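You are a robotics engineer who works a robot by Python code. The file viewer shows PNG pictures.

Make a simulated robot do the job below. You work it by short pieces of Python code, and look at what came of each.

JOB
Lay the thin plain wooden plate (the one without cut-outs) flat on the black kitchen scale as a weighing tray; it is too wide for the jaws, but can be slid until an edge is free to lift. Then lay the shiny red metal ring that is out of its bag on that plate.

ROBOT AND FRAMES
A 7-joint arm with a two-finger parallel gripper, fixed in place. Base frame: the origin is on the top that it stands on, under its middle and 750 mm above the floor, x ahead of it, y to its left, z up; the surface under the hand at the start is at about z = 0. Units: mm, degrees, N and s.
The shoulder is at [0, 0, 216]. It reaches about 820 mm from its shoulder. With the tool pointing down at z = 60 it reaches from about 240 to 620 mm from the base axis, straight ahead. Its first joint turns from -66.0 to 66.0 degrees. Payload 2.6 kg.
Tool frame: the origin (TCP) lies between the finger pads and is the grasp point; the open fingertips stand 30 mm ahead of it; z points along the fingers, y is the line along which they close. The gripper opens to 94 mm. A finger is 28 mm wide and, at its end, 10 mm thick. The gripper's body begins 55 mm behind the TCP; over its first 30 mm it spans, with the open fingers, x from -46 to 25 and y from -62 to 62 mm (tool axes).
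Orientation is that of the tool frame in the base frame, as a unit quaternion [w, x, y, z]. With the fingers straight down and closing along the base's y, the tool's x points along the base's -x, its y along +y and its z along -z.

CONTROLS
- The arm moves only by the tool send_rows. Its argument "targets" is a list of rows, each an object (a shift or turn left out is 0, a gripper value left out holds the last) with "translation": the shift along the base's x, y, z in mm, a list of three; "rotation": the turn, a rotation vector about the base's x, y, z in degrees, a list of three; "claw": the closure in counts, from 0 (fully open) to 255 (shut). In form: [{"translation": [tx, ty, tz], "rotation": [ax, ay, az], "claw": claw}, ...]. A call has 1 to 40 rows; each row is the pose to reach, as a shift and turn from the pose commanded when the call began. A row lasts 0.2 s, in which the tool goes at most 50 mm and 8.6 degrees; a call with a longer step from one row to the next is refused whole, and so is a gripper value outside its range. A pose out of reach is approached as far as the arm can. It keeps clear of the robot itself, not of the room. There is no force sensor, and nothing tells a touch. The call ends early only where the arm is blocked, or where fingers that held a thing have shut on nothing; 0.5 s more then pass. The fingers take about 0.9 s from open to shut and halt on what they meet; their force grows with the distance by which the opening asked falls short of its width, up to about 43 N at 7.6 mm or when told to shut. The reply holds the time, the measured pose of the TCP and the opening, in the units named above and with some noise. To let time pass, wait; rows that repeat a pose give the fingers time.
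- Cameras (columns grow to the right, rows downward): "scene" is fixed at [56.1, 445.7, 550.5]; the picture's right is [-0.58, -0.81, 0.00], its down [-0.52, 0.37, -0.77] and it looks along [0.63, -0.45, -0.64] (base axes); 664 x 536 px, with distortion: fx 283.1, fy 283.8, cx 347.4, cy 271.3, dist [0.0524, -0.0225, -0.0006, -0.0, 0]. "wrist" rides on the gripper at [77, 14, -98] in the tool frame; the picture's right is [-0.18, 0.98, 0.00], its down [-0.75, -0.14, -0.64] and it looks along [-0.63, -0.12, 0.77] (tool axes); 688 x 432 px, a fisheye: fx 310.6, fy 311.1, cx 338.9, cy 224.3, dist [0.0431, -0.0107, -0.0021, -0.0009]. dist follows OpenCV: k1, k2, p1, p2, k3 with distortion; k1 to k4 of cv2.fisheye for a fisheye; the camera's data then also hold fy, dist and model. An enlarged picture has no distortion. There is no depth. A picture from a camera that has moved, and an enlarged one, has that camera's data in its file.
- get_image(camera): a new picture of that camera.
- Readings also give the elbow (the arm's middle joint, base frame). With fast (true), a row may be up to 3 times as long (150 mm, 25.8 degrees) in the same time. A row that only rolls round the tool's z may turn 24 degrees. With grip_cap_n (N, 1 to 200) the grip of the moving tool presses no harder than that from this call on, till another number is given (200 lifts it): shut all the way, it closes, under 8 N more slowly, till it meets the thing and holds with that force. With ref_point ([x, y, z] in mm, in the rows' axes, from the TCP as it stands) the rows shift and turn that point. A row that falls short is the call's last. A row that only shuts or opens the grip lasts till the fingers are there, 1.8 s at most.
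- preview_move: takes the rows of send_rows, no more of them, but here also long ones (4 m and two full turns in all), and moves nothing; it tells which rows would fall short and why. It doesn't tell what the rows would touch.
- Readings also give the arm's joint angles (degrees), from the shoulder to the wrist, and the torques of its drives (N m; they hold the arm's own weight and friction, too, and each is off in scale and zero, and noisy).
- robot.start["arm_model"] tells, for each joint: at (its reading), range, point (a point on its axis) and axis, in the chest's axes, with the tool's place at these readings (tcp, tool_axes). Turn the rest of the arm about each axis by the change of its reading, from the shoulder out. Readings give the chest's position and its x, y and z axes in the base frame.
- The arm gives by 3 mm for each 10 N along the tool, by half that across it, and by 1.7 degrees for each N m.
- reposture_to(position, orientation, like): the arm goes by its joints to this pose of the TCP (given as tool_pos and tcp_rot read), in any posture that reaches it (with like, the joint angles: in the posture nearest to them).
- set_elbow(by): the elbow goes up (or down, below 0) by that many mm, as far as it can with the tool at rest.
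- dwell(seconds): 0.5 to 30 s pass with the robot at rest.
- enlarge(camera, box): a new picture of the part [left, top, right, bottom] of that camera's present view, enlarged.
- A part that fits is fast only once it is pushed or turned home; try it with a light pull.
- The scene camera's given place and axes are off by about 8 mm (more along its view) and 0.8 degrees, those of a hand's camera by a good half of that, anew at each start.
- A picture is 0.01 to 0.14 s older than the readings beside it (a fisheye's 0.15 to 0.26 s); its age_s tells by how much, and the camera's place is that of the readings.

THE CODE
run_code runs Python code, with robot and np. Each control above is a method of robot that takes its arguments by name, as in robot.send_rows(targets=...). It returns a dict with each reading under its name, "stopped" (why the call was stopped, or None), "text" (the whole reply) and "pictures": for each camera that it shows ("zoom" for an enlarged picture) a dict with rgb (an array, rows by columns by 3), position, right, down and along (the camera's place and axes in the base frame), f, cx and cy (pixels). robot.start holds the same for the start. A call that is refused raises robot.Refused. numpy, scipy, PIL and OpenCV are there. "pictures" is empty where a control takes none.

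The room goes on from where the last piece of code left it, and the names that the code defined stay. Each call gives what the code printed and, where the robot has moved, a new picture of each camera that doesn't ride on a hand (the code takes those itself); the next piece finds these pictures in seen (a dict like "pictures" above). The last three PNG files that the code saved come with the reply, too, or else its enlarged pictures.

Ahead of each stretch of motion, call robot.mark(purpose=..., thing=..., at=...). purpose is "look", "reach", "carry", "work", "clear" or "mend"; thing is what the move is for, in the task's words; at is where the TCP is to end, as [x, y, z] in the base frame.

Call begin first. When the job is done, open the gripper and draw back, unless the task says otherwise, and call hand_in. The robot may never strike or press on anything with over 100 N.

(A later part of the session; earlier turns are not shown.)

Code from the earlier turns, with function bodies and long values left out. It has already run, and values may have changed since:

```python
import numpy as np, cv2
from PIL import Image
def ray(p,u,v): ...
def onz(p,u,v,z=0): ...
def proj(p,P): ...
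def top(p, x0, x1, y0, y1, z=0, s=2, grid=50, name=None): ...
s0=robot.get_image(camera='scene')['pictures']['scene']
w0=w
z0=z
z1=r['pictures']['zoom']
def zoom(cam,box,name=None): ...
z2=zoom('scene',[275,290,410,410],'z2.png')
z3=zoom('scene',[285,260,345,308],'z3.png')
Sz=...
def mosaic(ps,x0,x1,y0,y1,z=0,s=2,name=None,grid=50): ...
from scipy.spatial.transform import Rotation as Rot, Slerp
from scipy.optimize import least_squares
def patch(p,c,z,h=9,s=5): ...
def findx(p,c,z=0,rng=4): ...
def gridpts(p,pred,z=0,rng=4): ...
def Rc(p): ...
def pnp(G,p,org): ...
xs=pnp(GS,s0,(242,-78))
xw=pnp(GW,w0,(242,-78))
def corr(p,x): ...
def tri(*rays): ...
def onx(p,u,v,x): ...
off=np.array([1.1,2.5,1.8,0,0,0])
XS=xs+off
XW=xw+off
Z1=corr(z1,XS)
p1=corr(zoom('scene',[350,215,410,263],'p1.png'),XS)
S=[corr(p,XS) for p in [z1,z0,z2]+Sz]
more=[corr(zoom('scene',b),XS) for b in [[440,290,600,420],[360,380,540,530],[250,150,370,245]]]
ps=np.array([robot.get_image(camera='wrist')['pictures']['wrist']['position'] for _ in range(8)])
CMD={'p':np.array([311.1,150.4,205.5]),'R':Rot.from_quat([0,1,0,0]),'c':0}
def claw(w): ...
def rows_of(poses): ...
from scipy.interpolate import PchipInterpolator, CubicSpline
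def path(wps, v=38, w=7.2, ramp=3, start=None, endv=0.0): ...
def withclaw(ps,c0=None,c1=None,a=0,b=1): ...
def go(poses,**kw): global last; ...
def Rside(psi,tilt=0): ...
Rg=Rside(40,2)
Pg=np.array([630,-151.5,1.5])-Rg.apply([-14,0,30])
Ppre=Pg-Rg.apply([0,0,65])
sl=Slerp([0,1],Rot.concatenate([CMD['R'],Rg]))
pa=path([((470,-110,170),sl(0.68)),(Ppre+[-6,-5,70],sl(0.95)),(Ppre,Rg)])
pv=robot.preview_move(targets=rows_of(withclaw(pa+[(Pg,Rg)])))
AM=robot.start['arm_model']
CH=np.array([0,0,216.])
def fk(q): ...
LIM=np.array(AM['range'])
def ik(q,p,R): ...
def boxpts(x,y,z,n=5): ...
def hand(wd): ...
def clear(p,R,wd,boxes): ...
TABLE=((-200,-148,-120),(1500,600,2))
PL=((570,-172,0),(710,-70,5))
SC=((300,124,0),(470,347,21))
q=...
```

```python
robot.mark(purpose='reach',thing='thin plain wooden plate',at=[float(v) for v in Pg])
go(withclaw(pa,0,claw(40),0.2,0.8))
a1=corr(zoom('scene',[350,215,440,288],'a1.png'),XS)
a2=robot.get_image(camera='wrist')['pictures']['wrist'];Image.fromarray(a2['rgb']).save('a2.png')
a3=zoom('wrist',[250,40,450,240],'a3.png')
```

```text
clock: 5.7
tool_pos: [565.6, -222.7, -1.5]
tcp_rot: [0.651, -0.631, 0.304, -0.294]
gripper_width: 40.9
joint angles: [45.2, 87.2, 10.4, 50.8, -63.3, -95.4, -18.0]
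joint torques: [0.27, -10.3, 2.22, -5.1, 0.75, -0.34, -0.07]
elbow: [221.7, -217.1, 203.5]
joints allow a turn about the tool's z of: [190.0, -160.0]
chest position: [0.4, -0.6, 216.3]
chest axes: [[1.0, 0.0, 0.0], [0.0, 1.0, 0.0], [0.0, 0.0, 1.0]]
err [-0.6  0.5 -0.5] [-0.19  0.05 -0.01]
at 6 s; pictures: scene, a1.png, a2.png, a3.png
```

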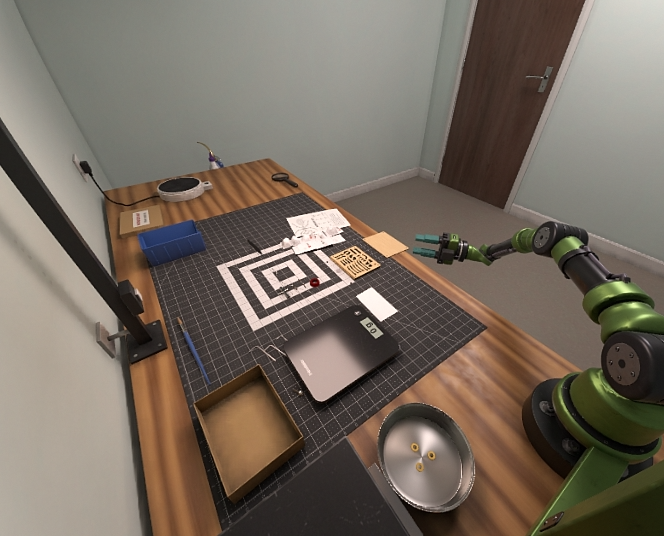

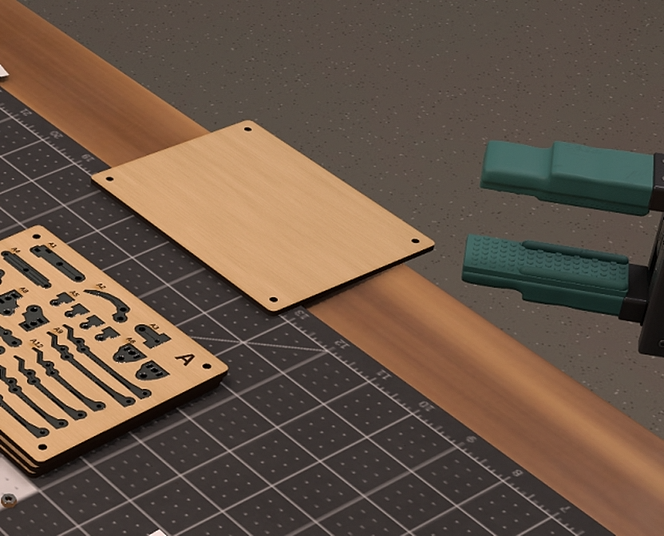

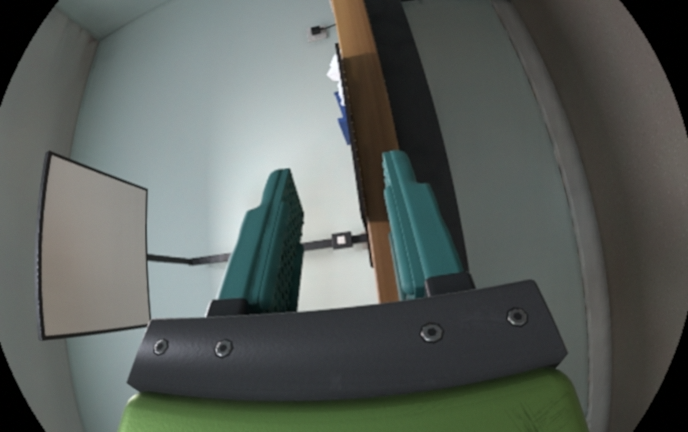

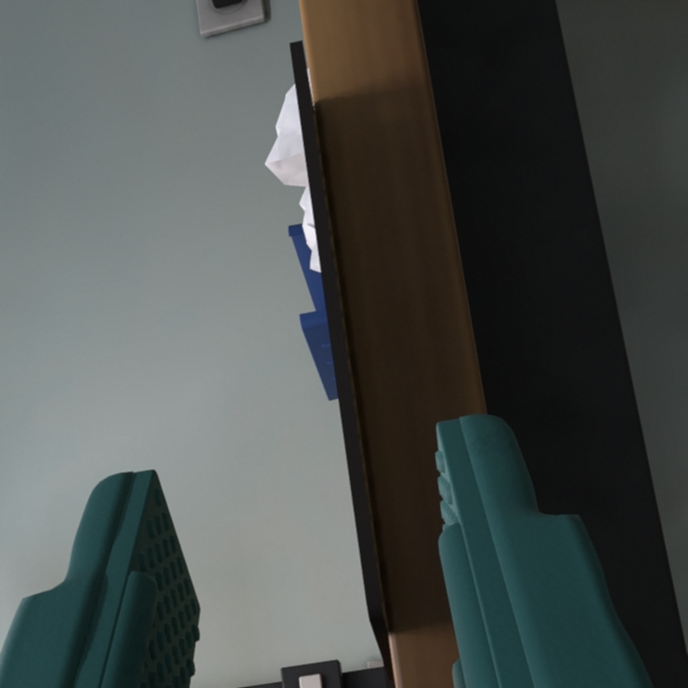

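```python
# wrist correction in the camera's own frame
R0=Rc(w0);dT=R0.T@XW[:3];dR=R0.T@Rot.from_rotvec(XW[3:],degrees=True).as_matrix()@R0
def cw(p):
    q=dict(p);R=Rc(p);q['position']=p['position']+R@dT;q['right'],q['down'],q['along']=(R@dR).T;return q
def meas(r=None):
    r=r or last;q=r['tcp_rot'];return np.array(r['tool_pos']),Rot.from_quat([q[1],q[2],q[3],q[0]])
A3=cw(a3)
print('far right',tri(ray(a1,251,120),ray(A3,290,42)))
print('near right',tri(ray(a1,436,245),ray(A3,370,620)))
for uv,z_ in [((90,176),5),((250,119),2.5),((437,245),2.5),((274,312),5)]: print('corner',onz(a1,*uv,z_).round(1))
for uv,z_ in [((109,179),5),((247,129),2.5),((415,241),2.5),((273,299),5)]: print('hole',onz(a1,*uv,z_).round(1))
for uv in [(15,0),(208,132),(404,265),(663,440)]: print('edge',onz(a1,*uv,0).round(1))
p,R=meas()
for s in (1,-1):
    for x in (14,-14):
        W=p+R.apply([x,s*21.2,30]);print(W.round(1),proj(a1,W).round(0),proj(A3,W).round(0))
top(a1,540,740,-240,-40,z=3,s=4.5,grid=20,name='t0.png')
b1=corr(zoom('scene',[395,225,450,269]),XS)
im=b1['rgb'].copy()
for s in (1,-1):
    for x in (14,-14):
        for d in (0,9.3):
            u=proj(b1,p+R.apply([x,s*(21.2+d),30]));cv2.circle(im,tuple(int(round(v)) for v in u),2,(255,255,0),-1)
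Image.fromarray(im).save('b1.png')
```

```text
far right (array([ 706.3, -170.1,   -0.8]), [1.65, 1.65])
near right (array([ 578.6, -171.1,   -2.2]), [1.32, 1.32])
corner [708.4 -71.8   5. ]
corner [ 705.7 -168.8    2.5]
corner [ 575.8 -167.7    2.5]
corner [578.4 -72.1   5. ]
hole [701.2 -77.5   5. ]
hole [ 699.6 -161.7    2.5]
hole [ 583.8 -161.8    2.5]
hole [585.7 -77.9   5. ]
edge [ 872.8 -147.4    0. ]
edge [ 711.5 -147.1    0. ]
edge [ 575.6 -147.4    0. ]
edge [ 427.4 -148.1    0. ]
[ 597.6 -213.5  -22.4] [466. 234.] [455. 414.]
[ 579.6 -192.   -21.8] [462. 266.] [468. 570.]
[ 597.6 -214.8   19.9] [482. 158.] [170. 460.]
[ 579.6 -193.4   20.6] [477. 189.] [215. 606.]
at 6 s; pictures: t0.png, b1.png
```

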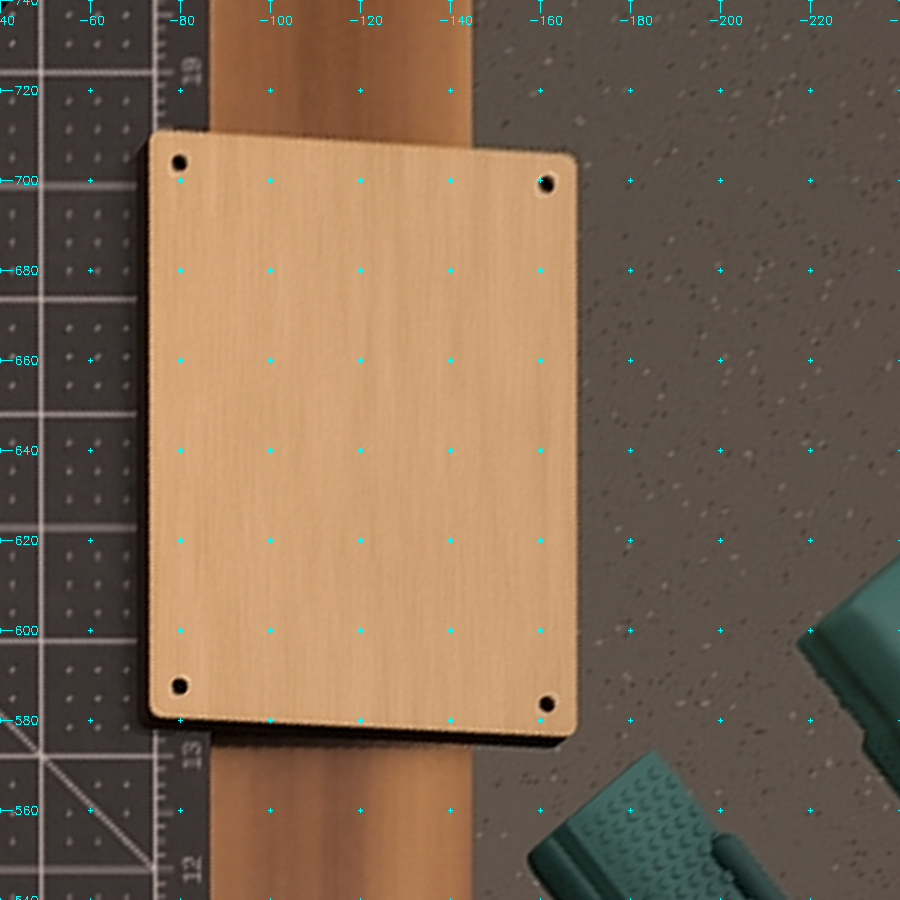

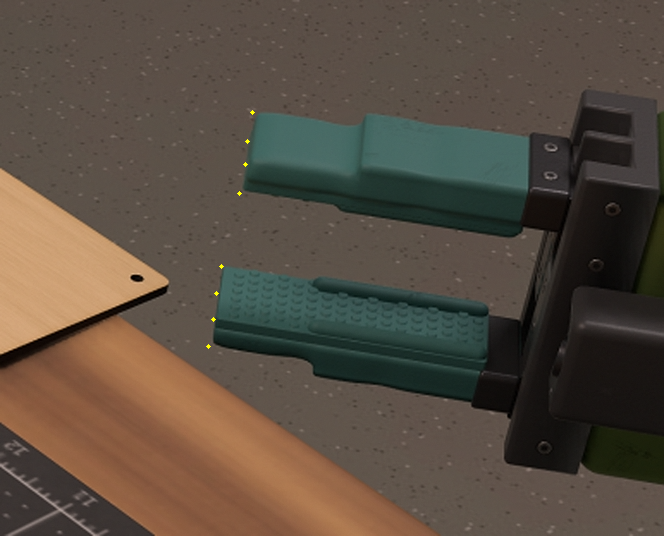

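```python
p,R=meas()
print(R.inv().apply(a3['position']-p),(R.inv()*Rot.from_matrix(Rc(a3))).as_rotvec(degrees=True))
Rs0=Rot.from_quat([0,1,0,0]);ps0=np.array([311.1,150.4,205.5])
print(Rs0.inv().apply(w0['position']-ps0),(Rs0.inv()*Rot.from_matrix(Rc(w0))).as_rotvec(degrees=True))
W0=corr(w0,XW);camT=Rs0.inv().apply(W0['position']-ps0);camR=Rs0.inv()*Rot.from_matrix(Rc(W0));print(camT)
def cw(pic,pose=None):
    p,R=pose or meas();q=dict(pic);q['position']=p+R.apply(camT);q['right'],q['down'],q['along']=(R*camR).as_matrix().T;return q
A3=cw(a3)
for s in (1,-1):
    for x in (13.5,-13.5):
        W=p+R.apply([x,s*21.2,30]);print(W.round(1),proj(A3,W).round(0))
def ony(p,u,v,y):
    o,d=ray(p,u,v); return (o+d*(y-o[1])/d[1]).round(1)
for uv in [(290,42),(302,41),(339,400),(353,400),(370,620),(383,620)]: print(uv,ony(A3,*uv,-168.3))
for uv in [(299,0),(391,680),(417,0),(486,410)]: print(uv,ony(A3,*uv,-147.4))
```

```text
[ 76.10520916  13.59723145 -98.00485924] [-28.89109796 -35.05407049  96.0409915 ]
[ 76.9  16.  -98.7] [-28.90183195 -34.92782047  96.08425006]
[ 78.09802725  13.27712487 -92.98401623]
[ 597.2 -213.1  -22.4] [438. 424.]
[ 579.9 -192.4  -21.8] [452. 572.]
[ 597.3 -214.4   19.9] [157. 470.]
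[ 579.9 -193.8   20.6] [201. 608.]
(290, 42) [ 708.1 -168.3   -4.8]
(302, 41) [ 707.6 -168.3   -7.4]
(339, 400) [ 624.2 -168.3   -5.2]
(353, 400) [ 623.7 -168.3   -8. ]
(370, 620) [ 578.7 -168.3   -5.6]
(383, 620) [ 578.3 -168.3   -8.1]
(299, 0) [ 738.8 -147.4   -6.7]
(391, 680) [ 569.3 -147.4   -6.8]
(417, 0) [ 730.8 -147.4  -34.7]
(486, 410) [ 625.3 -147.4  -35.2]
at 6 s; pictures: none, as the robot has not moved
```

```python
print(a3['age_s'],a3['f'],a3['cx'],a3['cy'])
a4=zoom('wrist',[250,40,450,240],'a4.png');print(a4['age_s'],a4['position'],a3['position'])
a5=zoom('wrist',[280,160,420,300],'a5.png')
```

```text
0.242 921.0 302.7 638.7
0.242 [ 539.4 -343.5  -18.9] [ 539.4 -343.5  -18.9]
at 6 s; pictures: a4.png, a5.png
```

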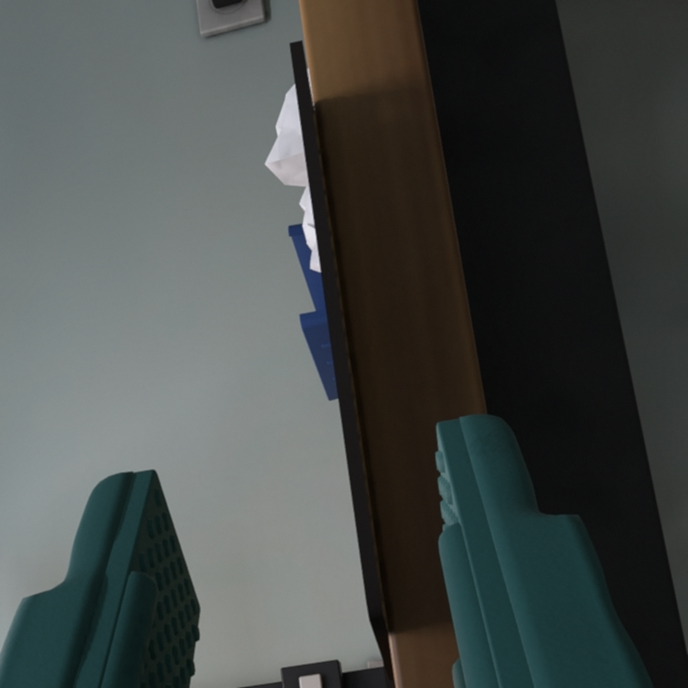

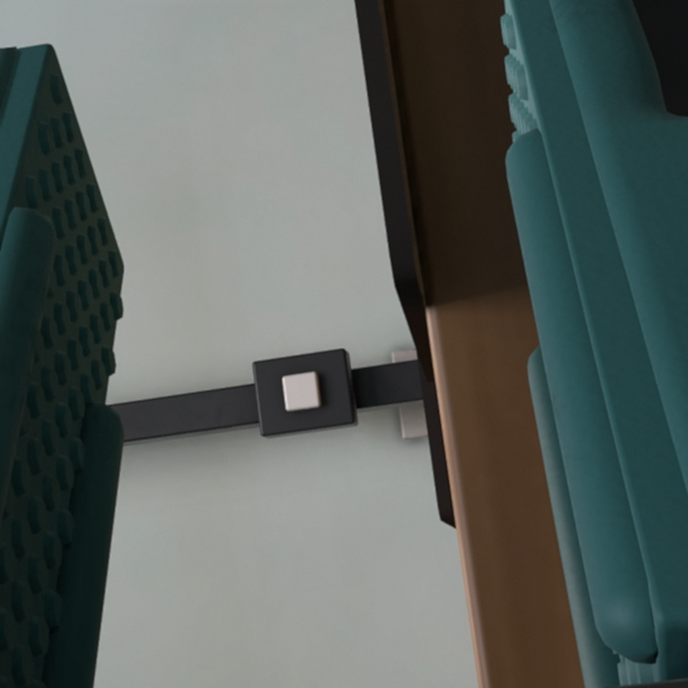

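```python
Rg=Rside(40,3)
Pg=np.array([632,-153.3,0.5])-Rg.apply([-14,0,30]);print(Pg)
robot.mark(purpose='reach',thing='thin plain wooden plate',at=[float(v) for v in Pg])
pb=path([(Pg,Rg)],v=16,ramp=4)
print(len(pb))
go(withclaw(pb))
b2=corr(zoom('scene',[372,222,432,270],'b2.png'),XS)
a6=cw(zoom('wrist',[250,80,450,280],'a6.png'))
```

```text
[ 618.01769324 -183.26712523   -1.07051048]
8
clock: 7.5
tool_pos: [617.6, -183.3, -0.8]
tcp_rot: [0.658, -0.624, 0.306, -0.291]
gripper_width: 40.9
joint angles: [37.8, 92.5, 11.2, 39.5, -62.4, -89.7, -14.7]
joint torques: [0.68, -10.52, 2.45, -5.98, 0.75, -0.24, -0.05]
elbow: [246.0, -185.5, 176.9]
joints allow a turn about the tool's z of: [190.0, -160.0]
chest position: [0.4, -0.6, 216.3]
chest axes: [[1.0, 0.0, 0.0], [0.0, 1.0, 0.0], [0.0, 0.0, 1.0]]
err [-0.4 -0.   0.3] [ 0.01 -0.06  0.06]
at 8 s; pictures: scene, b2.png, a6.png
```

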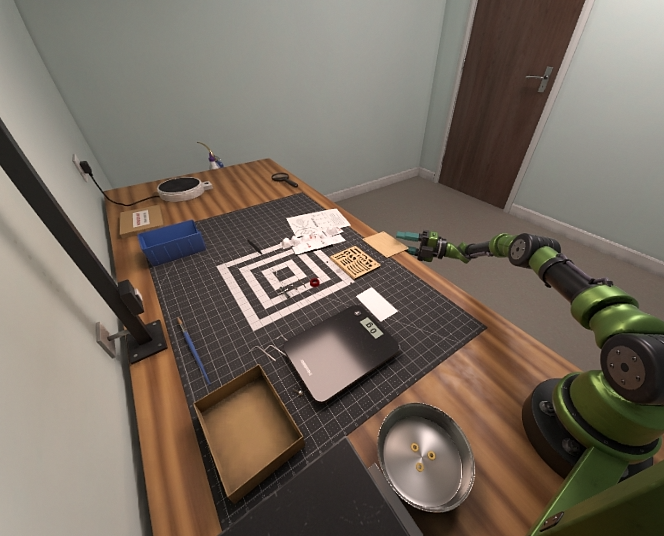

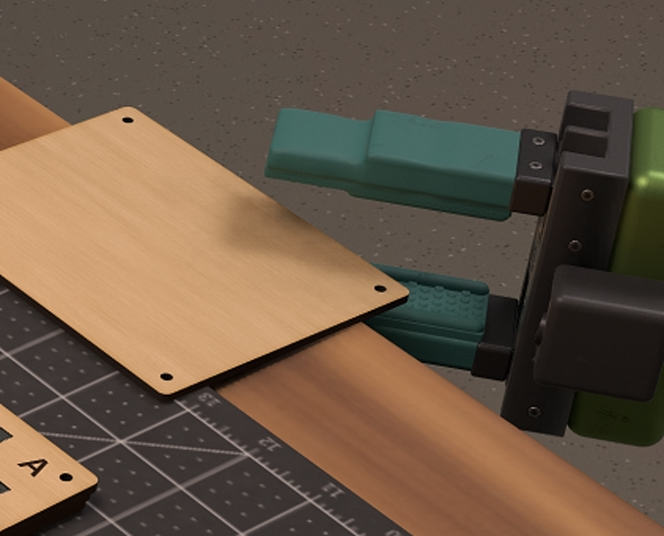

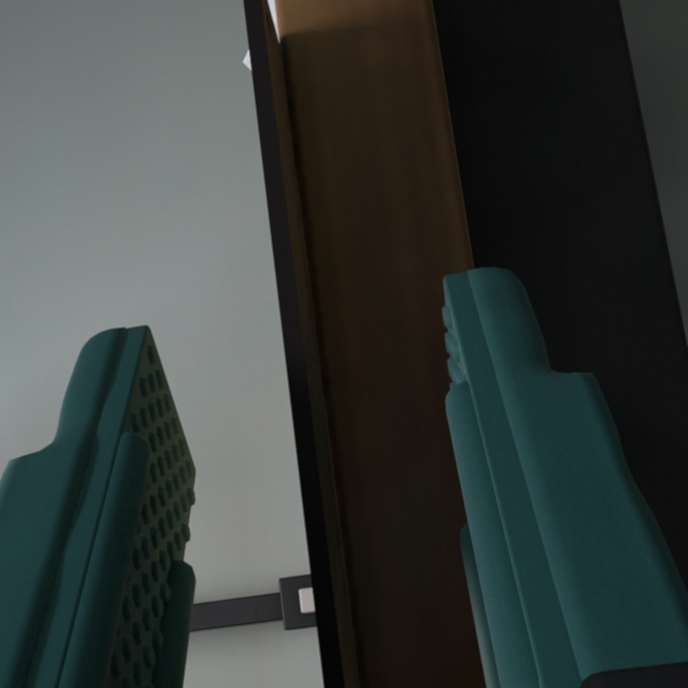

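```python
for uv in [(244,0),(261,0),(289,380),(308,380),(323,686),(341,686)]: print(uv,ony(a6,*uv,-170))
for uv in [(283,40),(360,686),(433,0),(473,265)]: print(uv,ony(a6,*uv,-149.5))
for uv,z_ in [((127,120),.8),((380,288),.8),((166,376),5)]: print('hole',onz(b2,*uv,z_).round(1))
```

```text
(244, 0) [ 701.6 -170.     2.7]
(261, 0) [ 700.9 -170.    -0. ]
(289, 380) [ 639.4 -170.     2.5]
(308, 380) [ 6.389e+02 -1.700e+02 -2.000e-01]
(323, 686) [ 595.7 -170.     2.8]
(341, 686) [ 5.954e+02 -1.700e+02  3.000e-01]
(283, 40) [ 7.082e+02 -1.495e+02  1.000e-01]
(360, 686) [ 5.949e+02 -1.495e+02  5.000e-01]
(433, 0) [ 709.2 -149.5  -26.7]
(473, 265) [ 660.1 -149.5  -26.5]
hole [ 701.3 -163.5    0.8]
hole [ 585.3 -163.9    0.8]
hole [585.4 -77.9   5. ]
at 8 s; pictures: none, as the robot has not moved
```

```python
Pg2=Pg+[0,0,2.0]
robot.mark(purpose='reach',thing='thin plain wooden plate',at=[float(v) for v in Pg2])
go([(Pg+[0,0,1.2],Rg,claw(28)),(Pg2,Rg,claw(16)),(Pg2,Rg,255)])
b3=corr(zoom('scene',[360,218,432,276],'b3.png'),XS)
a7=cw(zoom('wrist',[230,50,470,290],'a7.png'))
Sc=corr(zoom('scene',[275,295,410,410]),XS)
top(Sc,280,490,100,370,z=20.8,s=3.5,grid=20,name='t0.png');
```

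```text
clock: 8.8
tool_pos: [616.6, -182.6, 0.3]
tcp_rot: [0.658, -0.624, 0.306, -0.291]
gripper_width: 1.9
joint angles: [37.9, 92.2, 11.2, 39.9, -62.4, -89.6, -14.9]
joint torques: [0.55, -11.04, 2.37, -6.16, 0.77, -0.37, -0.03]
elbow: [246.8, -183.2, 179.6]
joints allow a turn about the tool's z of: [190.0, -160.0]
chest position: [0.4, -0.6, 216.3]
chest axes: [[1.0, 0.0, 0.0], [0.0, 1.0, 0.0], [0.0, 0.0, 1.0]]
err [-1.4  0.7 -0.6] [ 0.01 -0.06  0.06]
at 9 s; pictures: scene, b3.png, a7.png, t0.png
```

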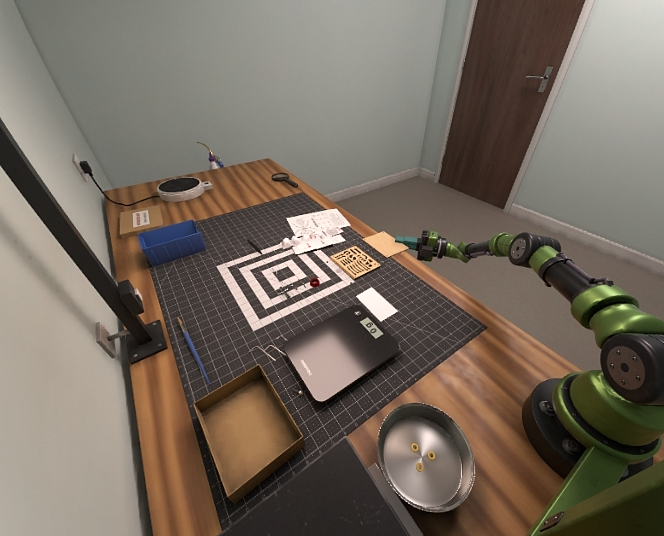

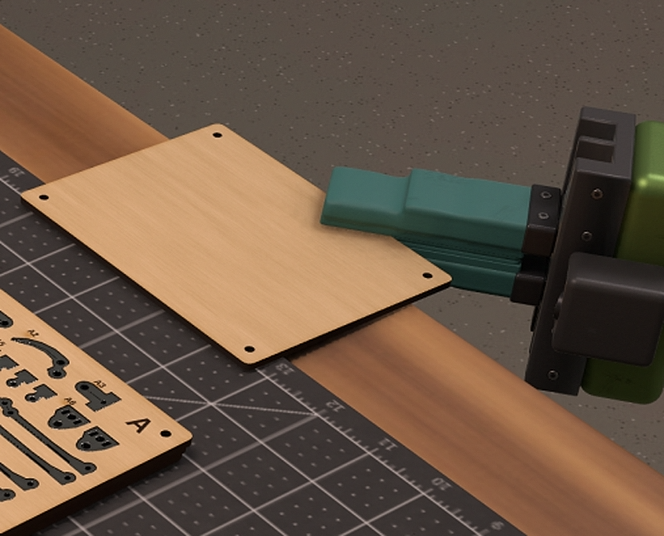

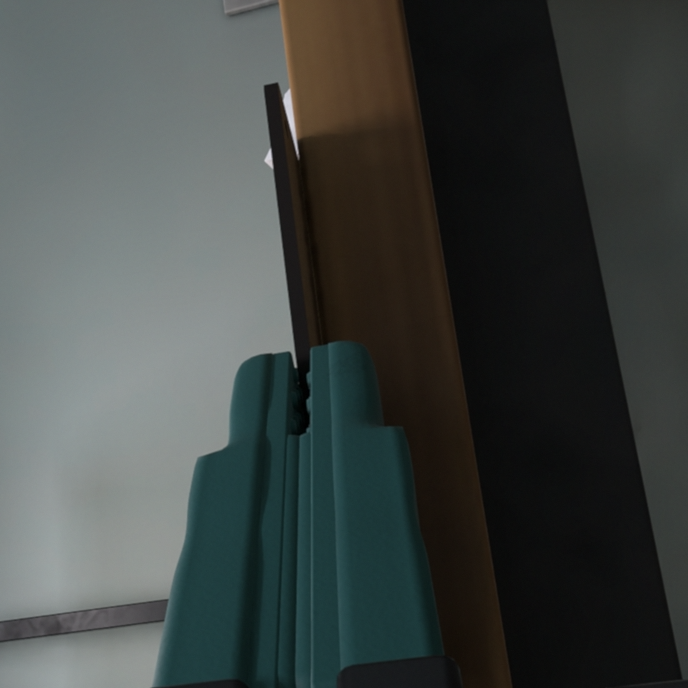

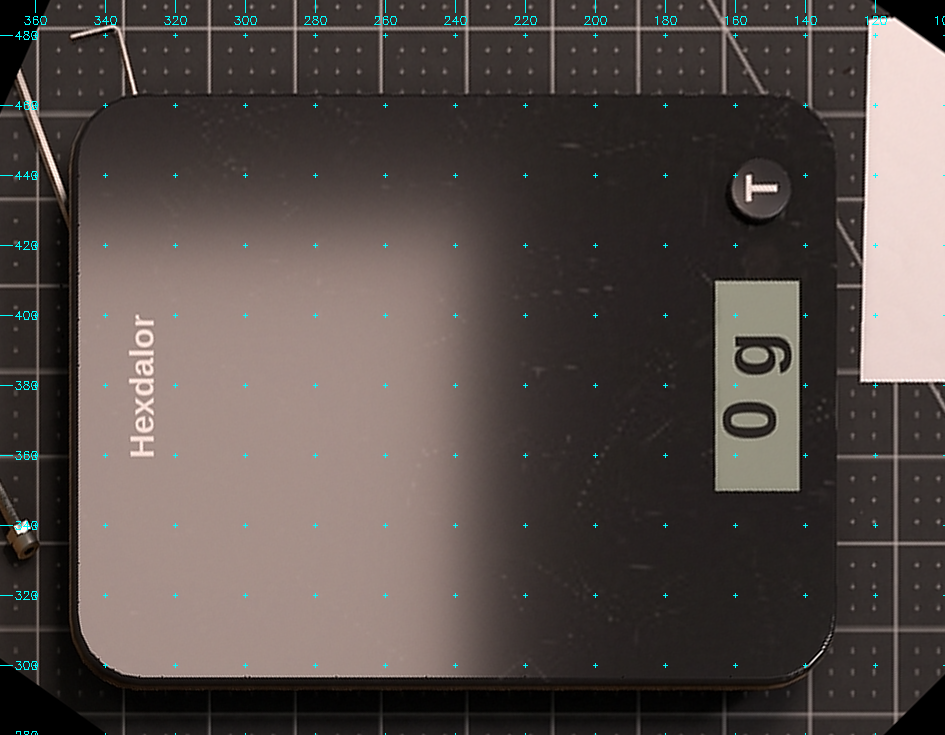

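```python
# plate frame: origin centre, a long axis, b towards the free (far) long edge, n up
Rp0=Rot.from_rotvec([3,0,0],degrees=True)
pm=Pg2+[-0.8,0.4,-0.3]
Pc0=np.array([643.2,-120.9,0]);Pc0[2]=pm[2]+(Pc0[1]-pm[1])*np.tan(np.radians(3))
plT=Rg.inv().apply(Pc0-pm);plR=Rg.inv()*Rp0;print(plT)
def tool_for_plate(Pc,Rp):
    R=Rp*plR.inv();return Pc-R.apply(plT),R
ZS=21.8;TH=38
H=np.array([331,250,ZS])
Rp=Rot.from_rotvec([0,0,90],degrees=True)*Rot.from_rotvec([-TH,0,0],degrees=True)
Pt,Rt=tool_for_plate(H-Rp.apply([0,49,-1.5]),Rp)
print(Pt,Rt.as_matrix().T.round(2))
sl=Slerp([0,1],Rot.concatenate([Rg,Rt]))
pc=path([(Pg2+[-2,-2,35],sl(0.0)),(Pg2+[-22,12,100],sl(0.10)),((520,20,160),sl(0.55)),(Pt+[8,-18,50],sl(0.95)),(Pt+[0,0,14],Rt)],v=34,w=6.5)
print(len(pc))
q=np.array(last['joint angles'])
CO=np.array([[a,b,-1.5] for a in(-65,65) for b in(-49,49)])
for p,R in pc:
    q,e=ik(q,p,R);C=p+R.apply(plT+plR.apply(CO))
    print(p.round(0),q.round(0),round(e,3),fk(q)[2][3].round(0),clear(p,R,3,[TABLE,SC]),C[:,2].min().round(0))
print(robot.preview_move(targets=rows_of(withclaw(pc+[(Pt,Rt)])))['text'])
```

```text
[-3.08336118e+01  2.83216473e-15  5.97899649e+01]
[417.58680846 224.01769324  91.35255622] [[ 0.6   0.64  0.47]
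 [ 0.62 -0.   -0.79]
 [-0.51  0.77 -0.4 ]]
21
[ 618. -184.   10.] [ 38.  90.  11.  42. -62. -90. -15.] 0.0 [ 247. -187.  187.] {'fing': 5.8, 'body': 33.2, 'back': 47.9, 'cam': 123.6} 9.0
[ 617. -185.   29.] [ 39.  87.  11.  46. -62. -89. -16.] 0.0 [ 246. -190.  207.] {'fing': 18.2, 'body': 34.1, 'back': 48.8, 'cam': 124.5} 28.0
[ 612. -184.   56.] [ 39.  83.  11.  49. -63. -91. -14.] 0.0 [ 244. -193.  229.] {'fing': 43.6, 'body': 36.6, 'back': 52.4, 'cam': 125.1} 55.0
[ 603. -177.   87.] [ 40.  78.  12.  52. -65. -95. -13.] 0.0 [ 240. -194.  254.] {'fing': 69.4, 'body': 41.3, 'back': 56.8, 'cam': 126.9} 84.0
[ 591. -166.  108.] [ 40.  75.  13.  54. -67. -99. -11.] 0.0 [ 238. -194.  269.] {'fing': 87.8, 'body': 51.1, 'back': 64.7, 'cam': 128.2} 101.0
[ 581. -147.  121.] [  40.   73.   13.   55.  -69. -103.  -11.] 0.0 [ 238. -190.  279.] {'fing': 99.9, 'body': 56.1, 'back': 67.0, 'cam': 124.1} 108.0
[ 571. -122.  133.] [  39.   71.   14.   57.  -70. -106.  -12.] 0.0 [ 239. -184.  292.] {'fing': 111.1, 'body': 62.2, 'back': 67.6, 'cam': 118.5} 114.0
[561. -93. 143.] [  37.   68.   14.   60.  -72. -109.  -14.] 0.0 [ 242. -174.  307.] {'fing': 120.8, 'body': 71.1, 'back': 70.8, 'cam': 116.4} 118.0
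[551. -63. 150.] [  35.   66.   15.   63.  -73. -110.  -16.] 0.0 [ 244. -162.  320.] {'fing': 127.8, 'body': 78.5, 'back': 77.7, 'cam': 120.9} 120.0
[540. -32. 156.] [  33.   63.   15.   66.  -75. -111.  -18.] 0.0 [ 247. -149.  332.] {'fing': 132.7, 'body': 84.1, 'back': 83.9, 'cam': 130.3} 121.0
[529.  -2. 159.] [  30.   61.   15.   68.  -77. -112.  -20.] 0.0 [ 251. -135.  342.] {'fing': 135.7, 'body': 88.1, 'back': 88.5, 'cam': 138.3} 119.0
[516.  28. 160.] [  27.   60.   15.   70.  -79. -113.  -22.] 0.0 [ 254. -120.  350.] {'fing': 136.1, 'body': 90.1, 'back': 91.3, 'cam': 144.1} 114.0
[502.  57. 159.] [  24.   58.   14.   72.  -81. -113.  -25.] 0.0 [ 256. -104.  359.] {'fing': 126.7, 'body': 91.1, 'back': 93.1, 'cam': 148.5} 109.0
[488.  86. 158.] [  20.   56.   14.   75.  -83. -112.  -28.] 0.0 [257. -87. 368.] {'fing': 116.6, 'body': 91.7, 'back': 94.6, 'cam': 151.9} 104.0
[472. 115. 156.] [  16.   54.   13.   77.  -85. -111.  -31.] 0.0 [258. -70. 375.] {'fing': 112.8, 'body': 92.0, 'back': 95.8, 'cam': 154.6} 99.0
[457. 144. 154.] [  13.   53.   13.   78.  -87. -110.  -34.] 0.0 [258. -51. 382.] {'fing': 108.9, 'body': 89.8, 'back': 96.5, 'cam': 156.4} 92.0
[442. 173. 150.] [   8.   52.   12.   79.  -90. -109.  -36.] 0.0 [259. -32. 385.] {'fing': 103.6, 'body': 75.9, 'back': 94.8, 'cam': 151.9} 85.0
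[430. 197. 144.] [   4.   52.   12.   78.  -93. -109.  -37.] 0.0 [261. -13. 385.] {'fing': 97.0, 'body': 69.7, 'back': 82.2, 'cam': 148.2} 77.0
[422. 214. 131.] [   1.   53.   11.   77.  -95. -108.  -38.] 0.0 [265.   1. 379.] {'fing': 83.2, 'body': 59.7, 'back': 68.8, 'cam': 137.5} 63.0
[419. 221. 114.] [  -1.   55.   11.   76.  -96. -107.  -40.] 0.0 [270.   8. 370.] {'fing': 65.7, 'body': 43.7, 'back': 52.6, 'cam': 122.1} 45.0
[418. 224. 105.] [  -1.   56.   10.   75.  -97. -107.  -41.] 0.0 [273.  12. 365.] {'fing': 56.8, 'body': 35.6, 'back': 44.6, 'cam': 114.3} 36.0
every row is in reach
at 9 s; pictures: scene
```

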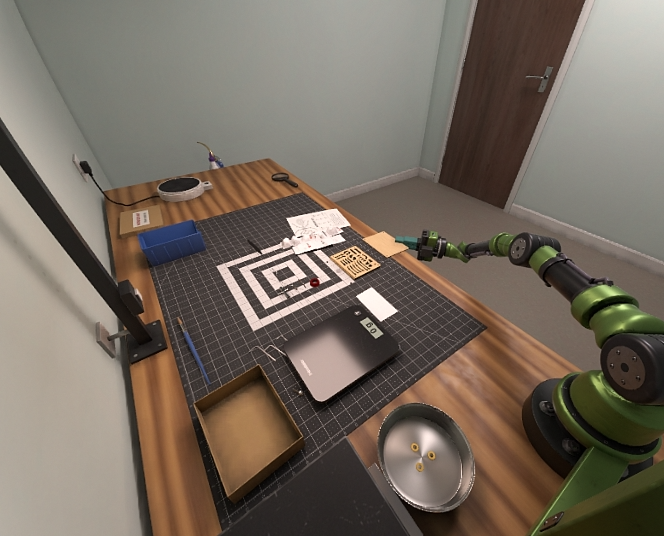

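```python
pc=path([(Pg2+[-2,-2,35],sl(0.0)),(Pg2+[-22,12,100],sl(0.10)),((520,20,155),sl(0.55)),(Pt+[8,-18,50],sl(0.95)),(Pt+[0,0,14],Rt)],v=34,w=6.5,ramp=5)
robot.mark(purpose='carry',thing='thin plain wooden plate',at=[float(v) for v in Pt])
go(withclaw(pc))
c1=corr(zoom('scene',[275,280,410,400],'c1.png'),XS)
c2=cw(robot.get_image(camera='wrist')['pictures']['wrist']);Image.fromarray(c2['rgb']).save('c2.png')
c3=cw(zoom('wrist',[240,20,520,300],'c3.png'))
```

```text
clock: 13.9
tool_pos: [417.3, 224.9, 104.6]
tcp_rot: [-0.55, 0.707, 0.444, -0.01]
gripper_width: 1.9
joint angles: [-0.9, 56.3, 11.3, 75.7, -97.8, -106.0, -41.2]
joint torques: [0.31, -9.15, 2.14, -5.13, 0.7, -0.17, -0.07]
elbow: [272.8, 7.2, 365.4]
joints allow a turn about the tool's z of: [210.0, -130.0]
chest position: [0.4, -0.6, 216.3]
chest axes: [[1.0, 0.0, 0.0], [0.0, 1.0, 0.0], [0.0, 0.0, 1.0]]
err [-0.3  0.9 -0.8] [ 0.16 -0.1  -0.23]
at 14 s; pictures: scene, c1.png, c2.png, c3.png
```

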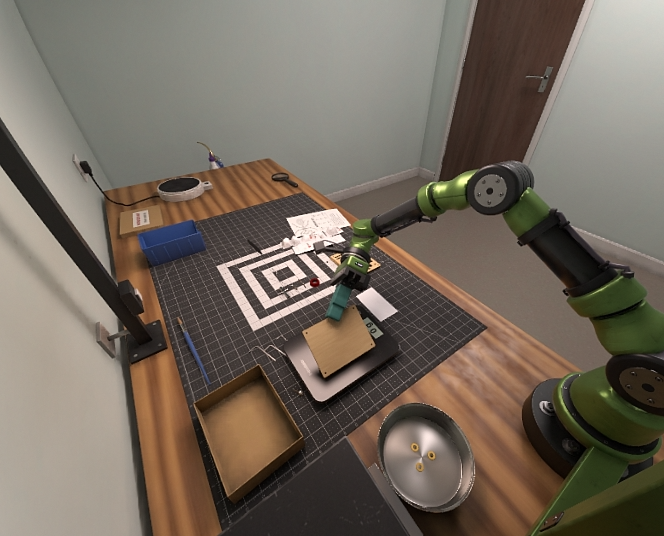

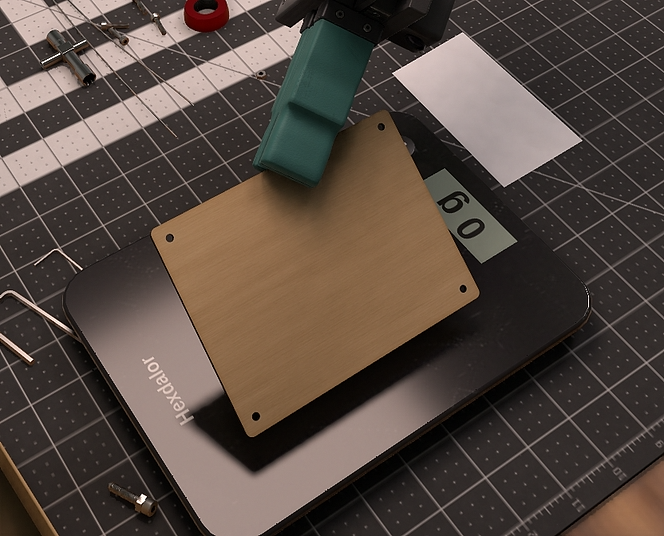

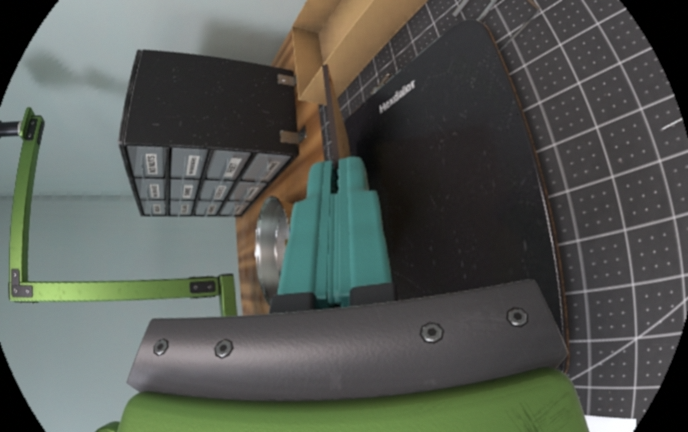

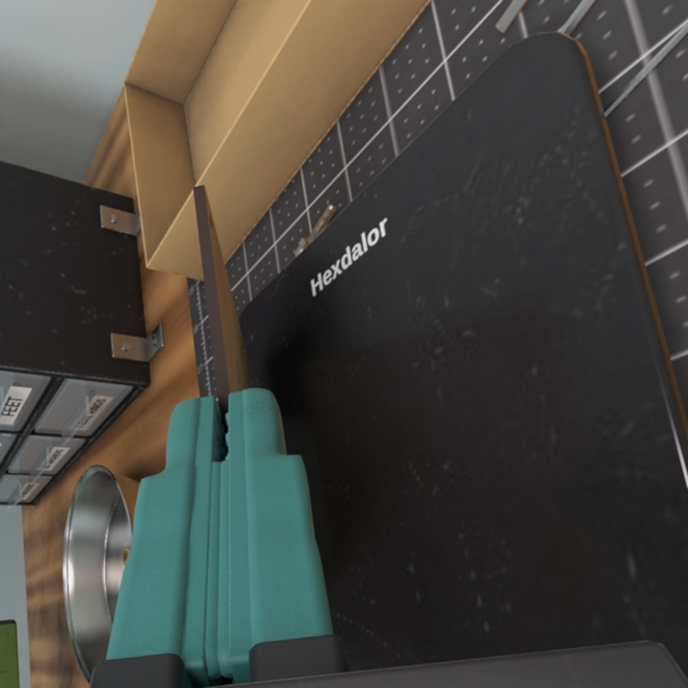

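```python
def blob(p,u,v,r=7):
    g=p['rgb'].astype(float).mean(2)[v-r:v+r+1,u-r:u+r+1];wv=np.clip(np.percentile(g,70)*0.7-g,0,None)
    yy,xx=np.mgrid[-r:r+1,-r:r+1];return np.array([u+(wv*xx).sum()/wv.sum(),v+(wv*yy).sum()/wv.sum()])
HO=np.array([[58,43,1.5],[-58,43,1.5],[-58,-43,1.5],[58,-43,1.5]])
obs=np.array([blob(c1,*uv) for uv in [(256,416),(463,289),(381,127),(170,238)]])
p,R=meas()
Pc=p+R.apply(plT);Rpl=R*plR
print(obs.round(1),proj(c1,Pc+Rpl.apply(HO)).round(1))
r=least_squares(lambda x:np.r_[(proj(c1,Pc+x[:3]+(Rot.from_rotvec(x[3:],degrees=True)*Rpl).apply(HO))-obs).ravel()/0.4,x[:3]/2,x[3:]/1.5],np.zeros(6))
print(r.x.round(2),r.fun.round(1))
print((Pc+r.x[:3]+(Rot.from_rotvec(r.x[3:],degrees=True)*Rpl).apply(CO)).round(1));print((Pc+Rpl.apply(CO)).round(1))
d1=corr(zoom('scene',[292,348,326,378],'d1.png'),XS)
d2=cw(zoom('wrist',[368,68,428,128],'d2.png'))
```

```text
[[255.5 415.9]
 [462.7 288.3]
 [381.  126.2]
 [169.5 237.4]] [[252.7 416. ]
 [460.5 288.1]
 [378.6 125.8]
 [166.5 237.2]]
[-0.33 -1.2  -0.73  0.04 -0.08  0.03] [ 0.1  0.1 -0.   0.1  0.  -0.1 -0.1 -0.1 -0.2 -0.6 -0.4  0.  -0.1  0. ]
[[407.5 184.7  94.5]
 [330.4 185.2  34. ]
 [407.9 314.7  95. ]
 [330.9 315.2  34.4]]
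[[407.8 185.9  95.3]
 [330.7 186.4  34.8]
 [408.3 315.9  95.6]
 [331.2 316.4  35.1]]
at 14 s; pictures: d1.png, d2.png
```

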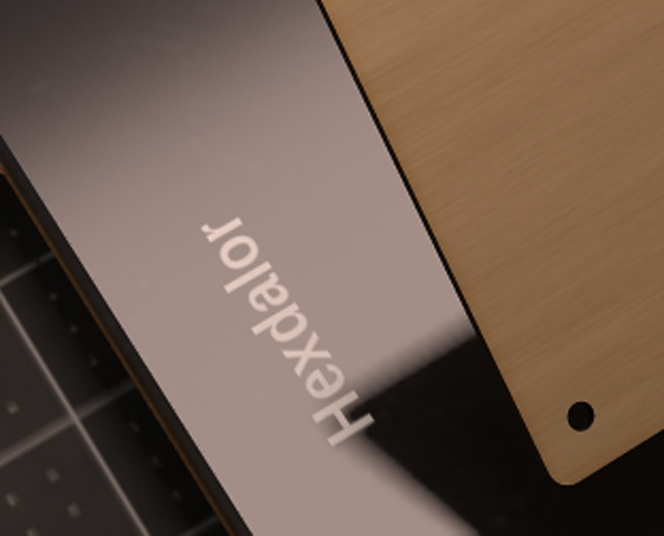

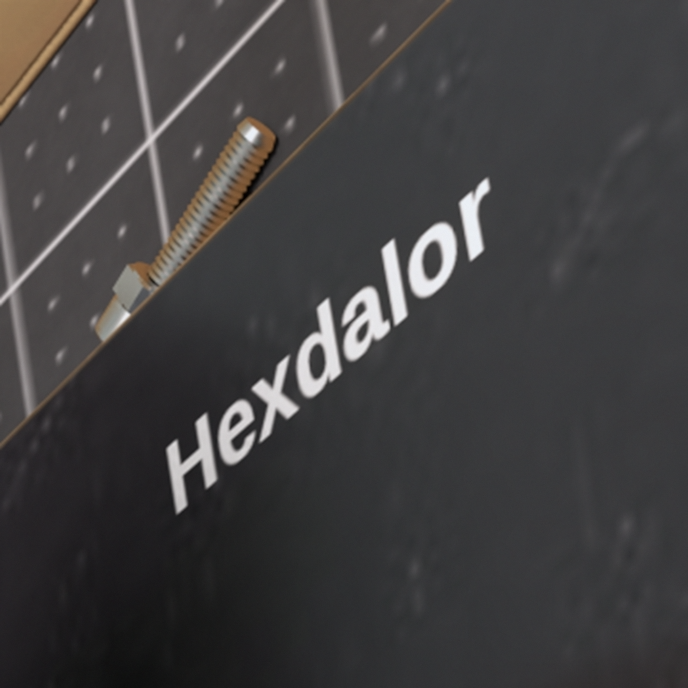

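```python
print(tri(ray(d1,375,422),ray(d2,176,514)),tri(ray(d1,333,447),ray(d2,163,450)),tri(ray(d1,240,257),ray(d2,432,261)))
from scipy.optimize import brentq
ZS=21.3
Hx=331.0;Wd=98.0
def Rth(th): return Rot.from_rotvec([0,-(th-TH),0],degrees=True)*Rt
tip0=Pt+Rt.apply([-14,1.5,30]);print(tip0, Rth(60).apply([0,1,0]))
d0=Wd-np.hypot(tip0[0]-Hx,tip0[2]-21.8);print('d0',d0)
def pose_tip(tx,tz,th,wd):
    R=Rth(th);return np.array([tx,tip0[1],tz])-R.apply([-14,wd/2,30]),R
def pose_alpha(al,d,th,wd):
    a=np.radians(al);t=np.radians(th)
    return pose_tip(Hx+Wd*np.cos(a)-d*np.cos(t),ZS+Wd*np.sin(a)-d*np.sin(t),th,wd)
SC=((296,131,0),(463,348,ZS));BT=((426,145,0),(445,163,ZS+4))
alE=np.degrees(np.arcsin((d0*np.sin(np.radians(TH))+10*np.cos(np.radians(TH))+2.5)/Wd));print(alE)
L=[]
for k in range(0,11):
    wd=3+7.7*k;al=TH+(alE-TH)*k/10
    p,R=pose_alpha(al,d0,TH,wd);L.append((p,R,wd));print(k,wd,round(al,1),p.round(1),clear(p,R,wd,[TABLE,SC,BT]))
```

```text
(array([359.6, 326.7,  20.8]), [0.51, 0.51]) (array([359.5, 333.2,  21. ]), [0.45, 0.45]) (array([392.9, 329.4,  20.5]), [0.53, 0.53])
[394.86347659 238.          71.69561632] [ 8.66025404e-01 -5.27355937e-16 -5.00000000e-01]
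d0 16.956084928066502
12.265498070959454
0 3.0 38.0 [417.6 224.   90.9] {'fing': 42.0, 'body': 20.0, 'back': 30.6, 'cam': 104.2}
1 10.7 35.4 [417.8 224.   90.4] {'fing': 38.5, 'body': 19.7, 'back': 30.2, 'cam': 103.9}
2 18.4 32.9 [417.9 224.   89.7] {'fing': 34.8, 'body': 19.3, 'back': 29.6, 'cam': 103.5}
3 26.1 30.3 [417.9 224.   89. ] {'fing': 31.1, 'body': 18.6, 'back': 28.9, 'cam': 102.8}
4 33.8 27.7 [417.6 224.   88.2] {'fing': 27.2, 'body': 17.9, 'back': 28.1, 'cam': 102.0}
5 41.5 25.1 [417.2 224.   87.3] {'fing': 23.3, 'body': 16.9, 'back': 27.1, 'cam': 101.0}
6 49.2 22.6 [416.6 224.   86.3] {'fing': 19.3, 'body': 15.7, 'back': 26.1, 'cam': 99.9}
7 56.9 20.0 [415.9 224.   85.2] {'fing': 15.2, 'body': 14.4, 'back': 25.0, 'cam': 98.5}
8 64.6 17.4 [414.9 224.   84.1] {'fing': 11.0, 'body': 12.9, 'back': 23.8, 'cam': 97.1}
9 72.3 14.8 [413.8 224.   82.9] {'fing': 6.8, 'body': 11.3, 'back': 22.6, 'cam': 95.5}
10 80.0 12.3 [412.4 224.   81.7] {'fing': 2.5, 'body': 9.5, 'back': 21.4, 'cam': 93.7}
at 14 s; pictures: none, as the robot has not moved
```

```python
p0=L[0][0]
seq=[(p0+[0,0,9],Rt,255),(p0+[0,0,3.5],Rt,255),(p0+[0,0,0.6],Rt,255)]
for k in range(1,11):
    seq.append((L[k-1][0]+[0,0,0.3],Rt,claw(L[k][2]-0.5)))
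seq.append((L[10][0]+[0,0,0.3],Rt,claw(79.5)))
robot.mark(purpose='carry',thing='thin plain wooden plate',at=[float(v) for v in seq[-1][0]])
go(seq)
e1=corr(zoom('scene',[275,285,410,405],'e1.png'),XS)
e2=cw(zoom('wrist',[330,20,560,250],'e2.png'))
```

```text
clock: 17.8
tool_pos: [411.7, 223.2, 82.1]
tcp_rot: [-0.55, 0.706, 0.446, -0.011]
gripper_width: 79.9
joint angles: [-1.4, 58.3, 10.3, 76.6, -98.3, -104.3, -44.9]
joint torques: [0.61, -9.48, 2.05, -4.75, 0.63, -0.2, -0.03]
elbow: [279.1, 13.4, 355.7]
joints allow a turn about the tool's z of: [210.0, -130.0]
chest position: [0.4, -0.6, 216.3]
chest axes: [[1.0, 0.0, 0.0], [0.0, 1.0, 0.0], [0.0, 0.0, 1.0]]
err [-0.7 -0.8  0.1] [ 0.17 -0.15  0.05]
at 18 s; pictures: scene, e1.png, e2.png
```

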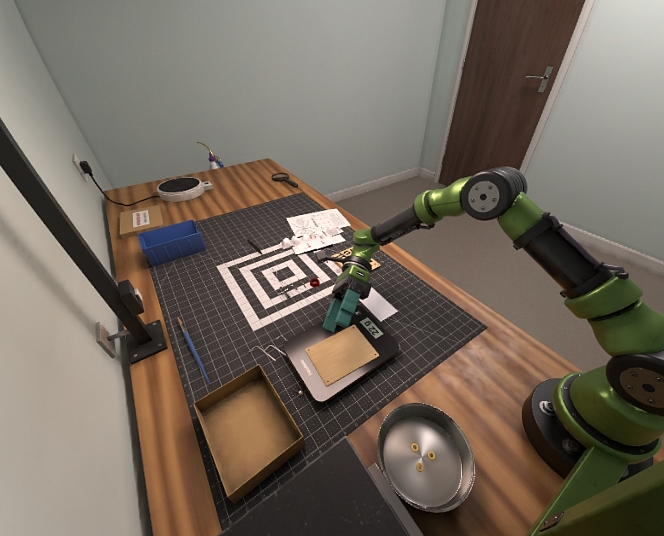

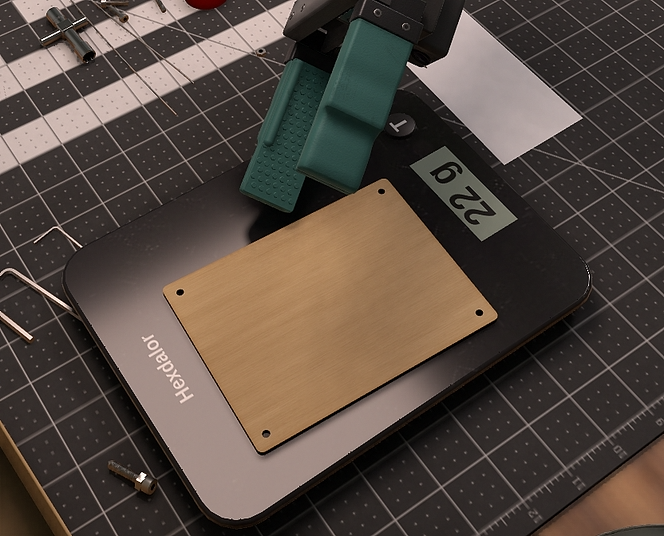

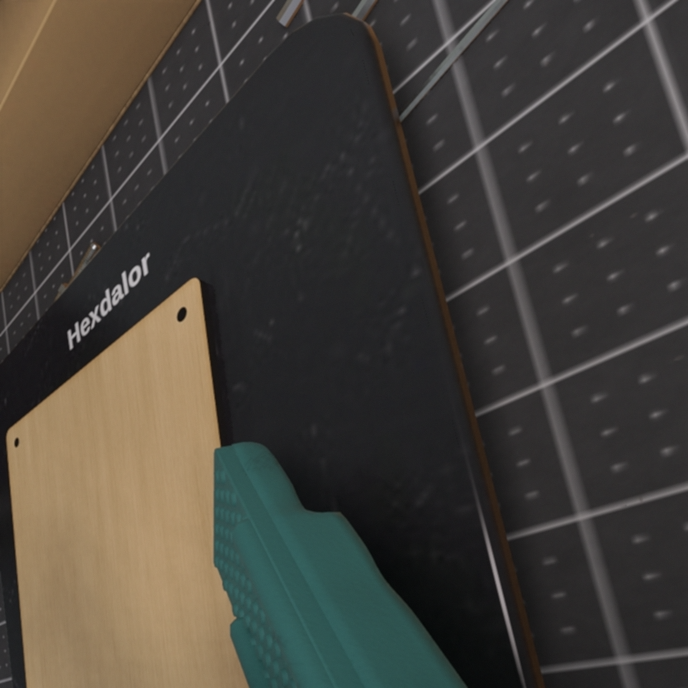

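```python
hs=np.array([onz(e1,*blob(e1,*uv),23.8) for uv in [(266,433),(479,312),(381,191),(180,292)]]);print(hs.round(1),hs.mean(0))
PLC=hs.mean(0)
g1=corr(zoom('scene',[290,263,340,303],'g1.png'),XS)
Z3=corr(z3,XS)
top(Z3,550,670,120,240,z=2,s=7,grid=10,name='t0.png');top(Z3,550,670,120,240,z=12.5,s=7,grid=10,name='t1.png');
```

```text
[[324.1 309.9  23.8]
 [317.  194.5  23.8]
 [402.7 189.5  23.8]
 [409.5 305.1  23.8]] [363.33148903 249.75137202  23.8       ]
at 18 s; pictures: g1.png, t0.png, t1.png
```

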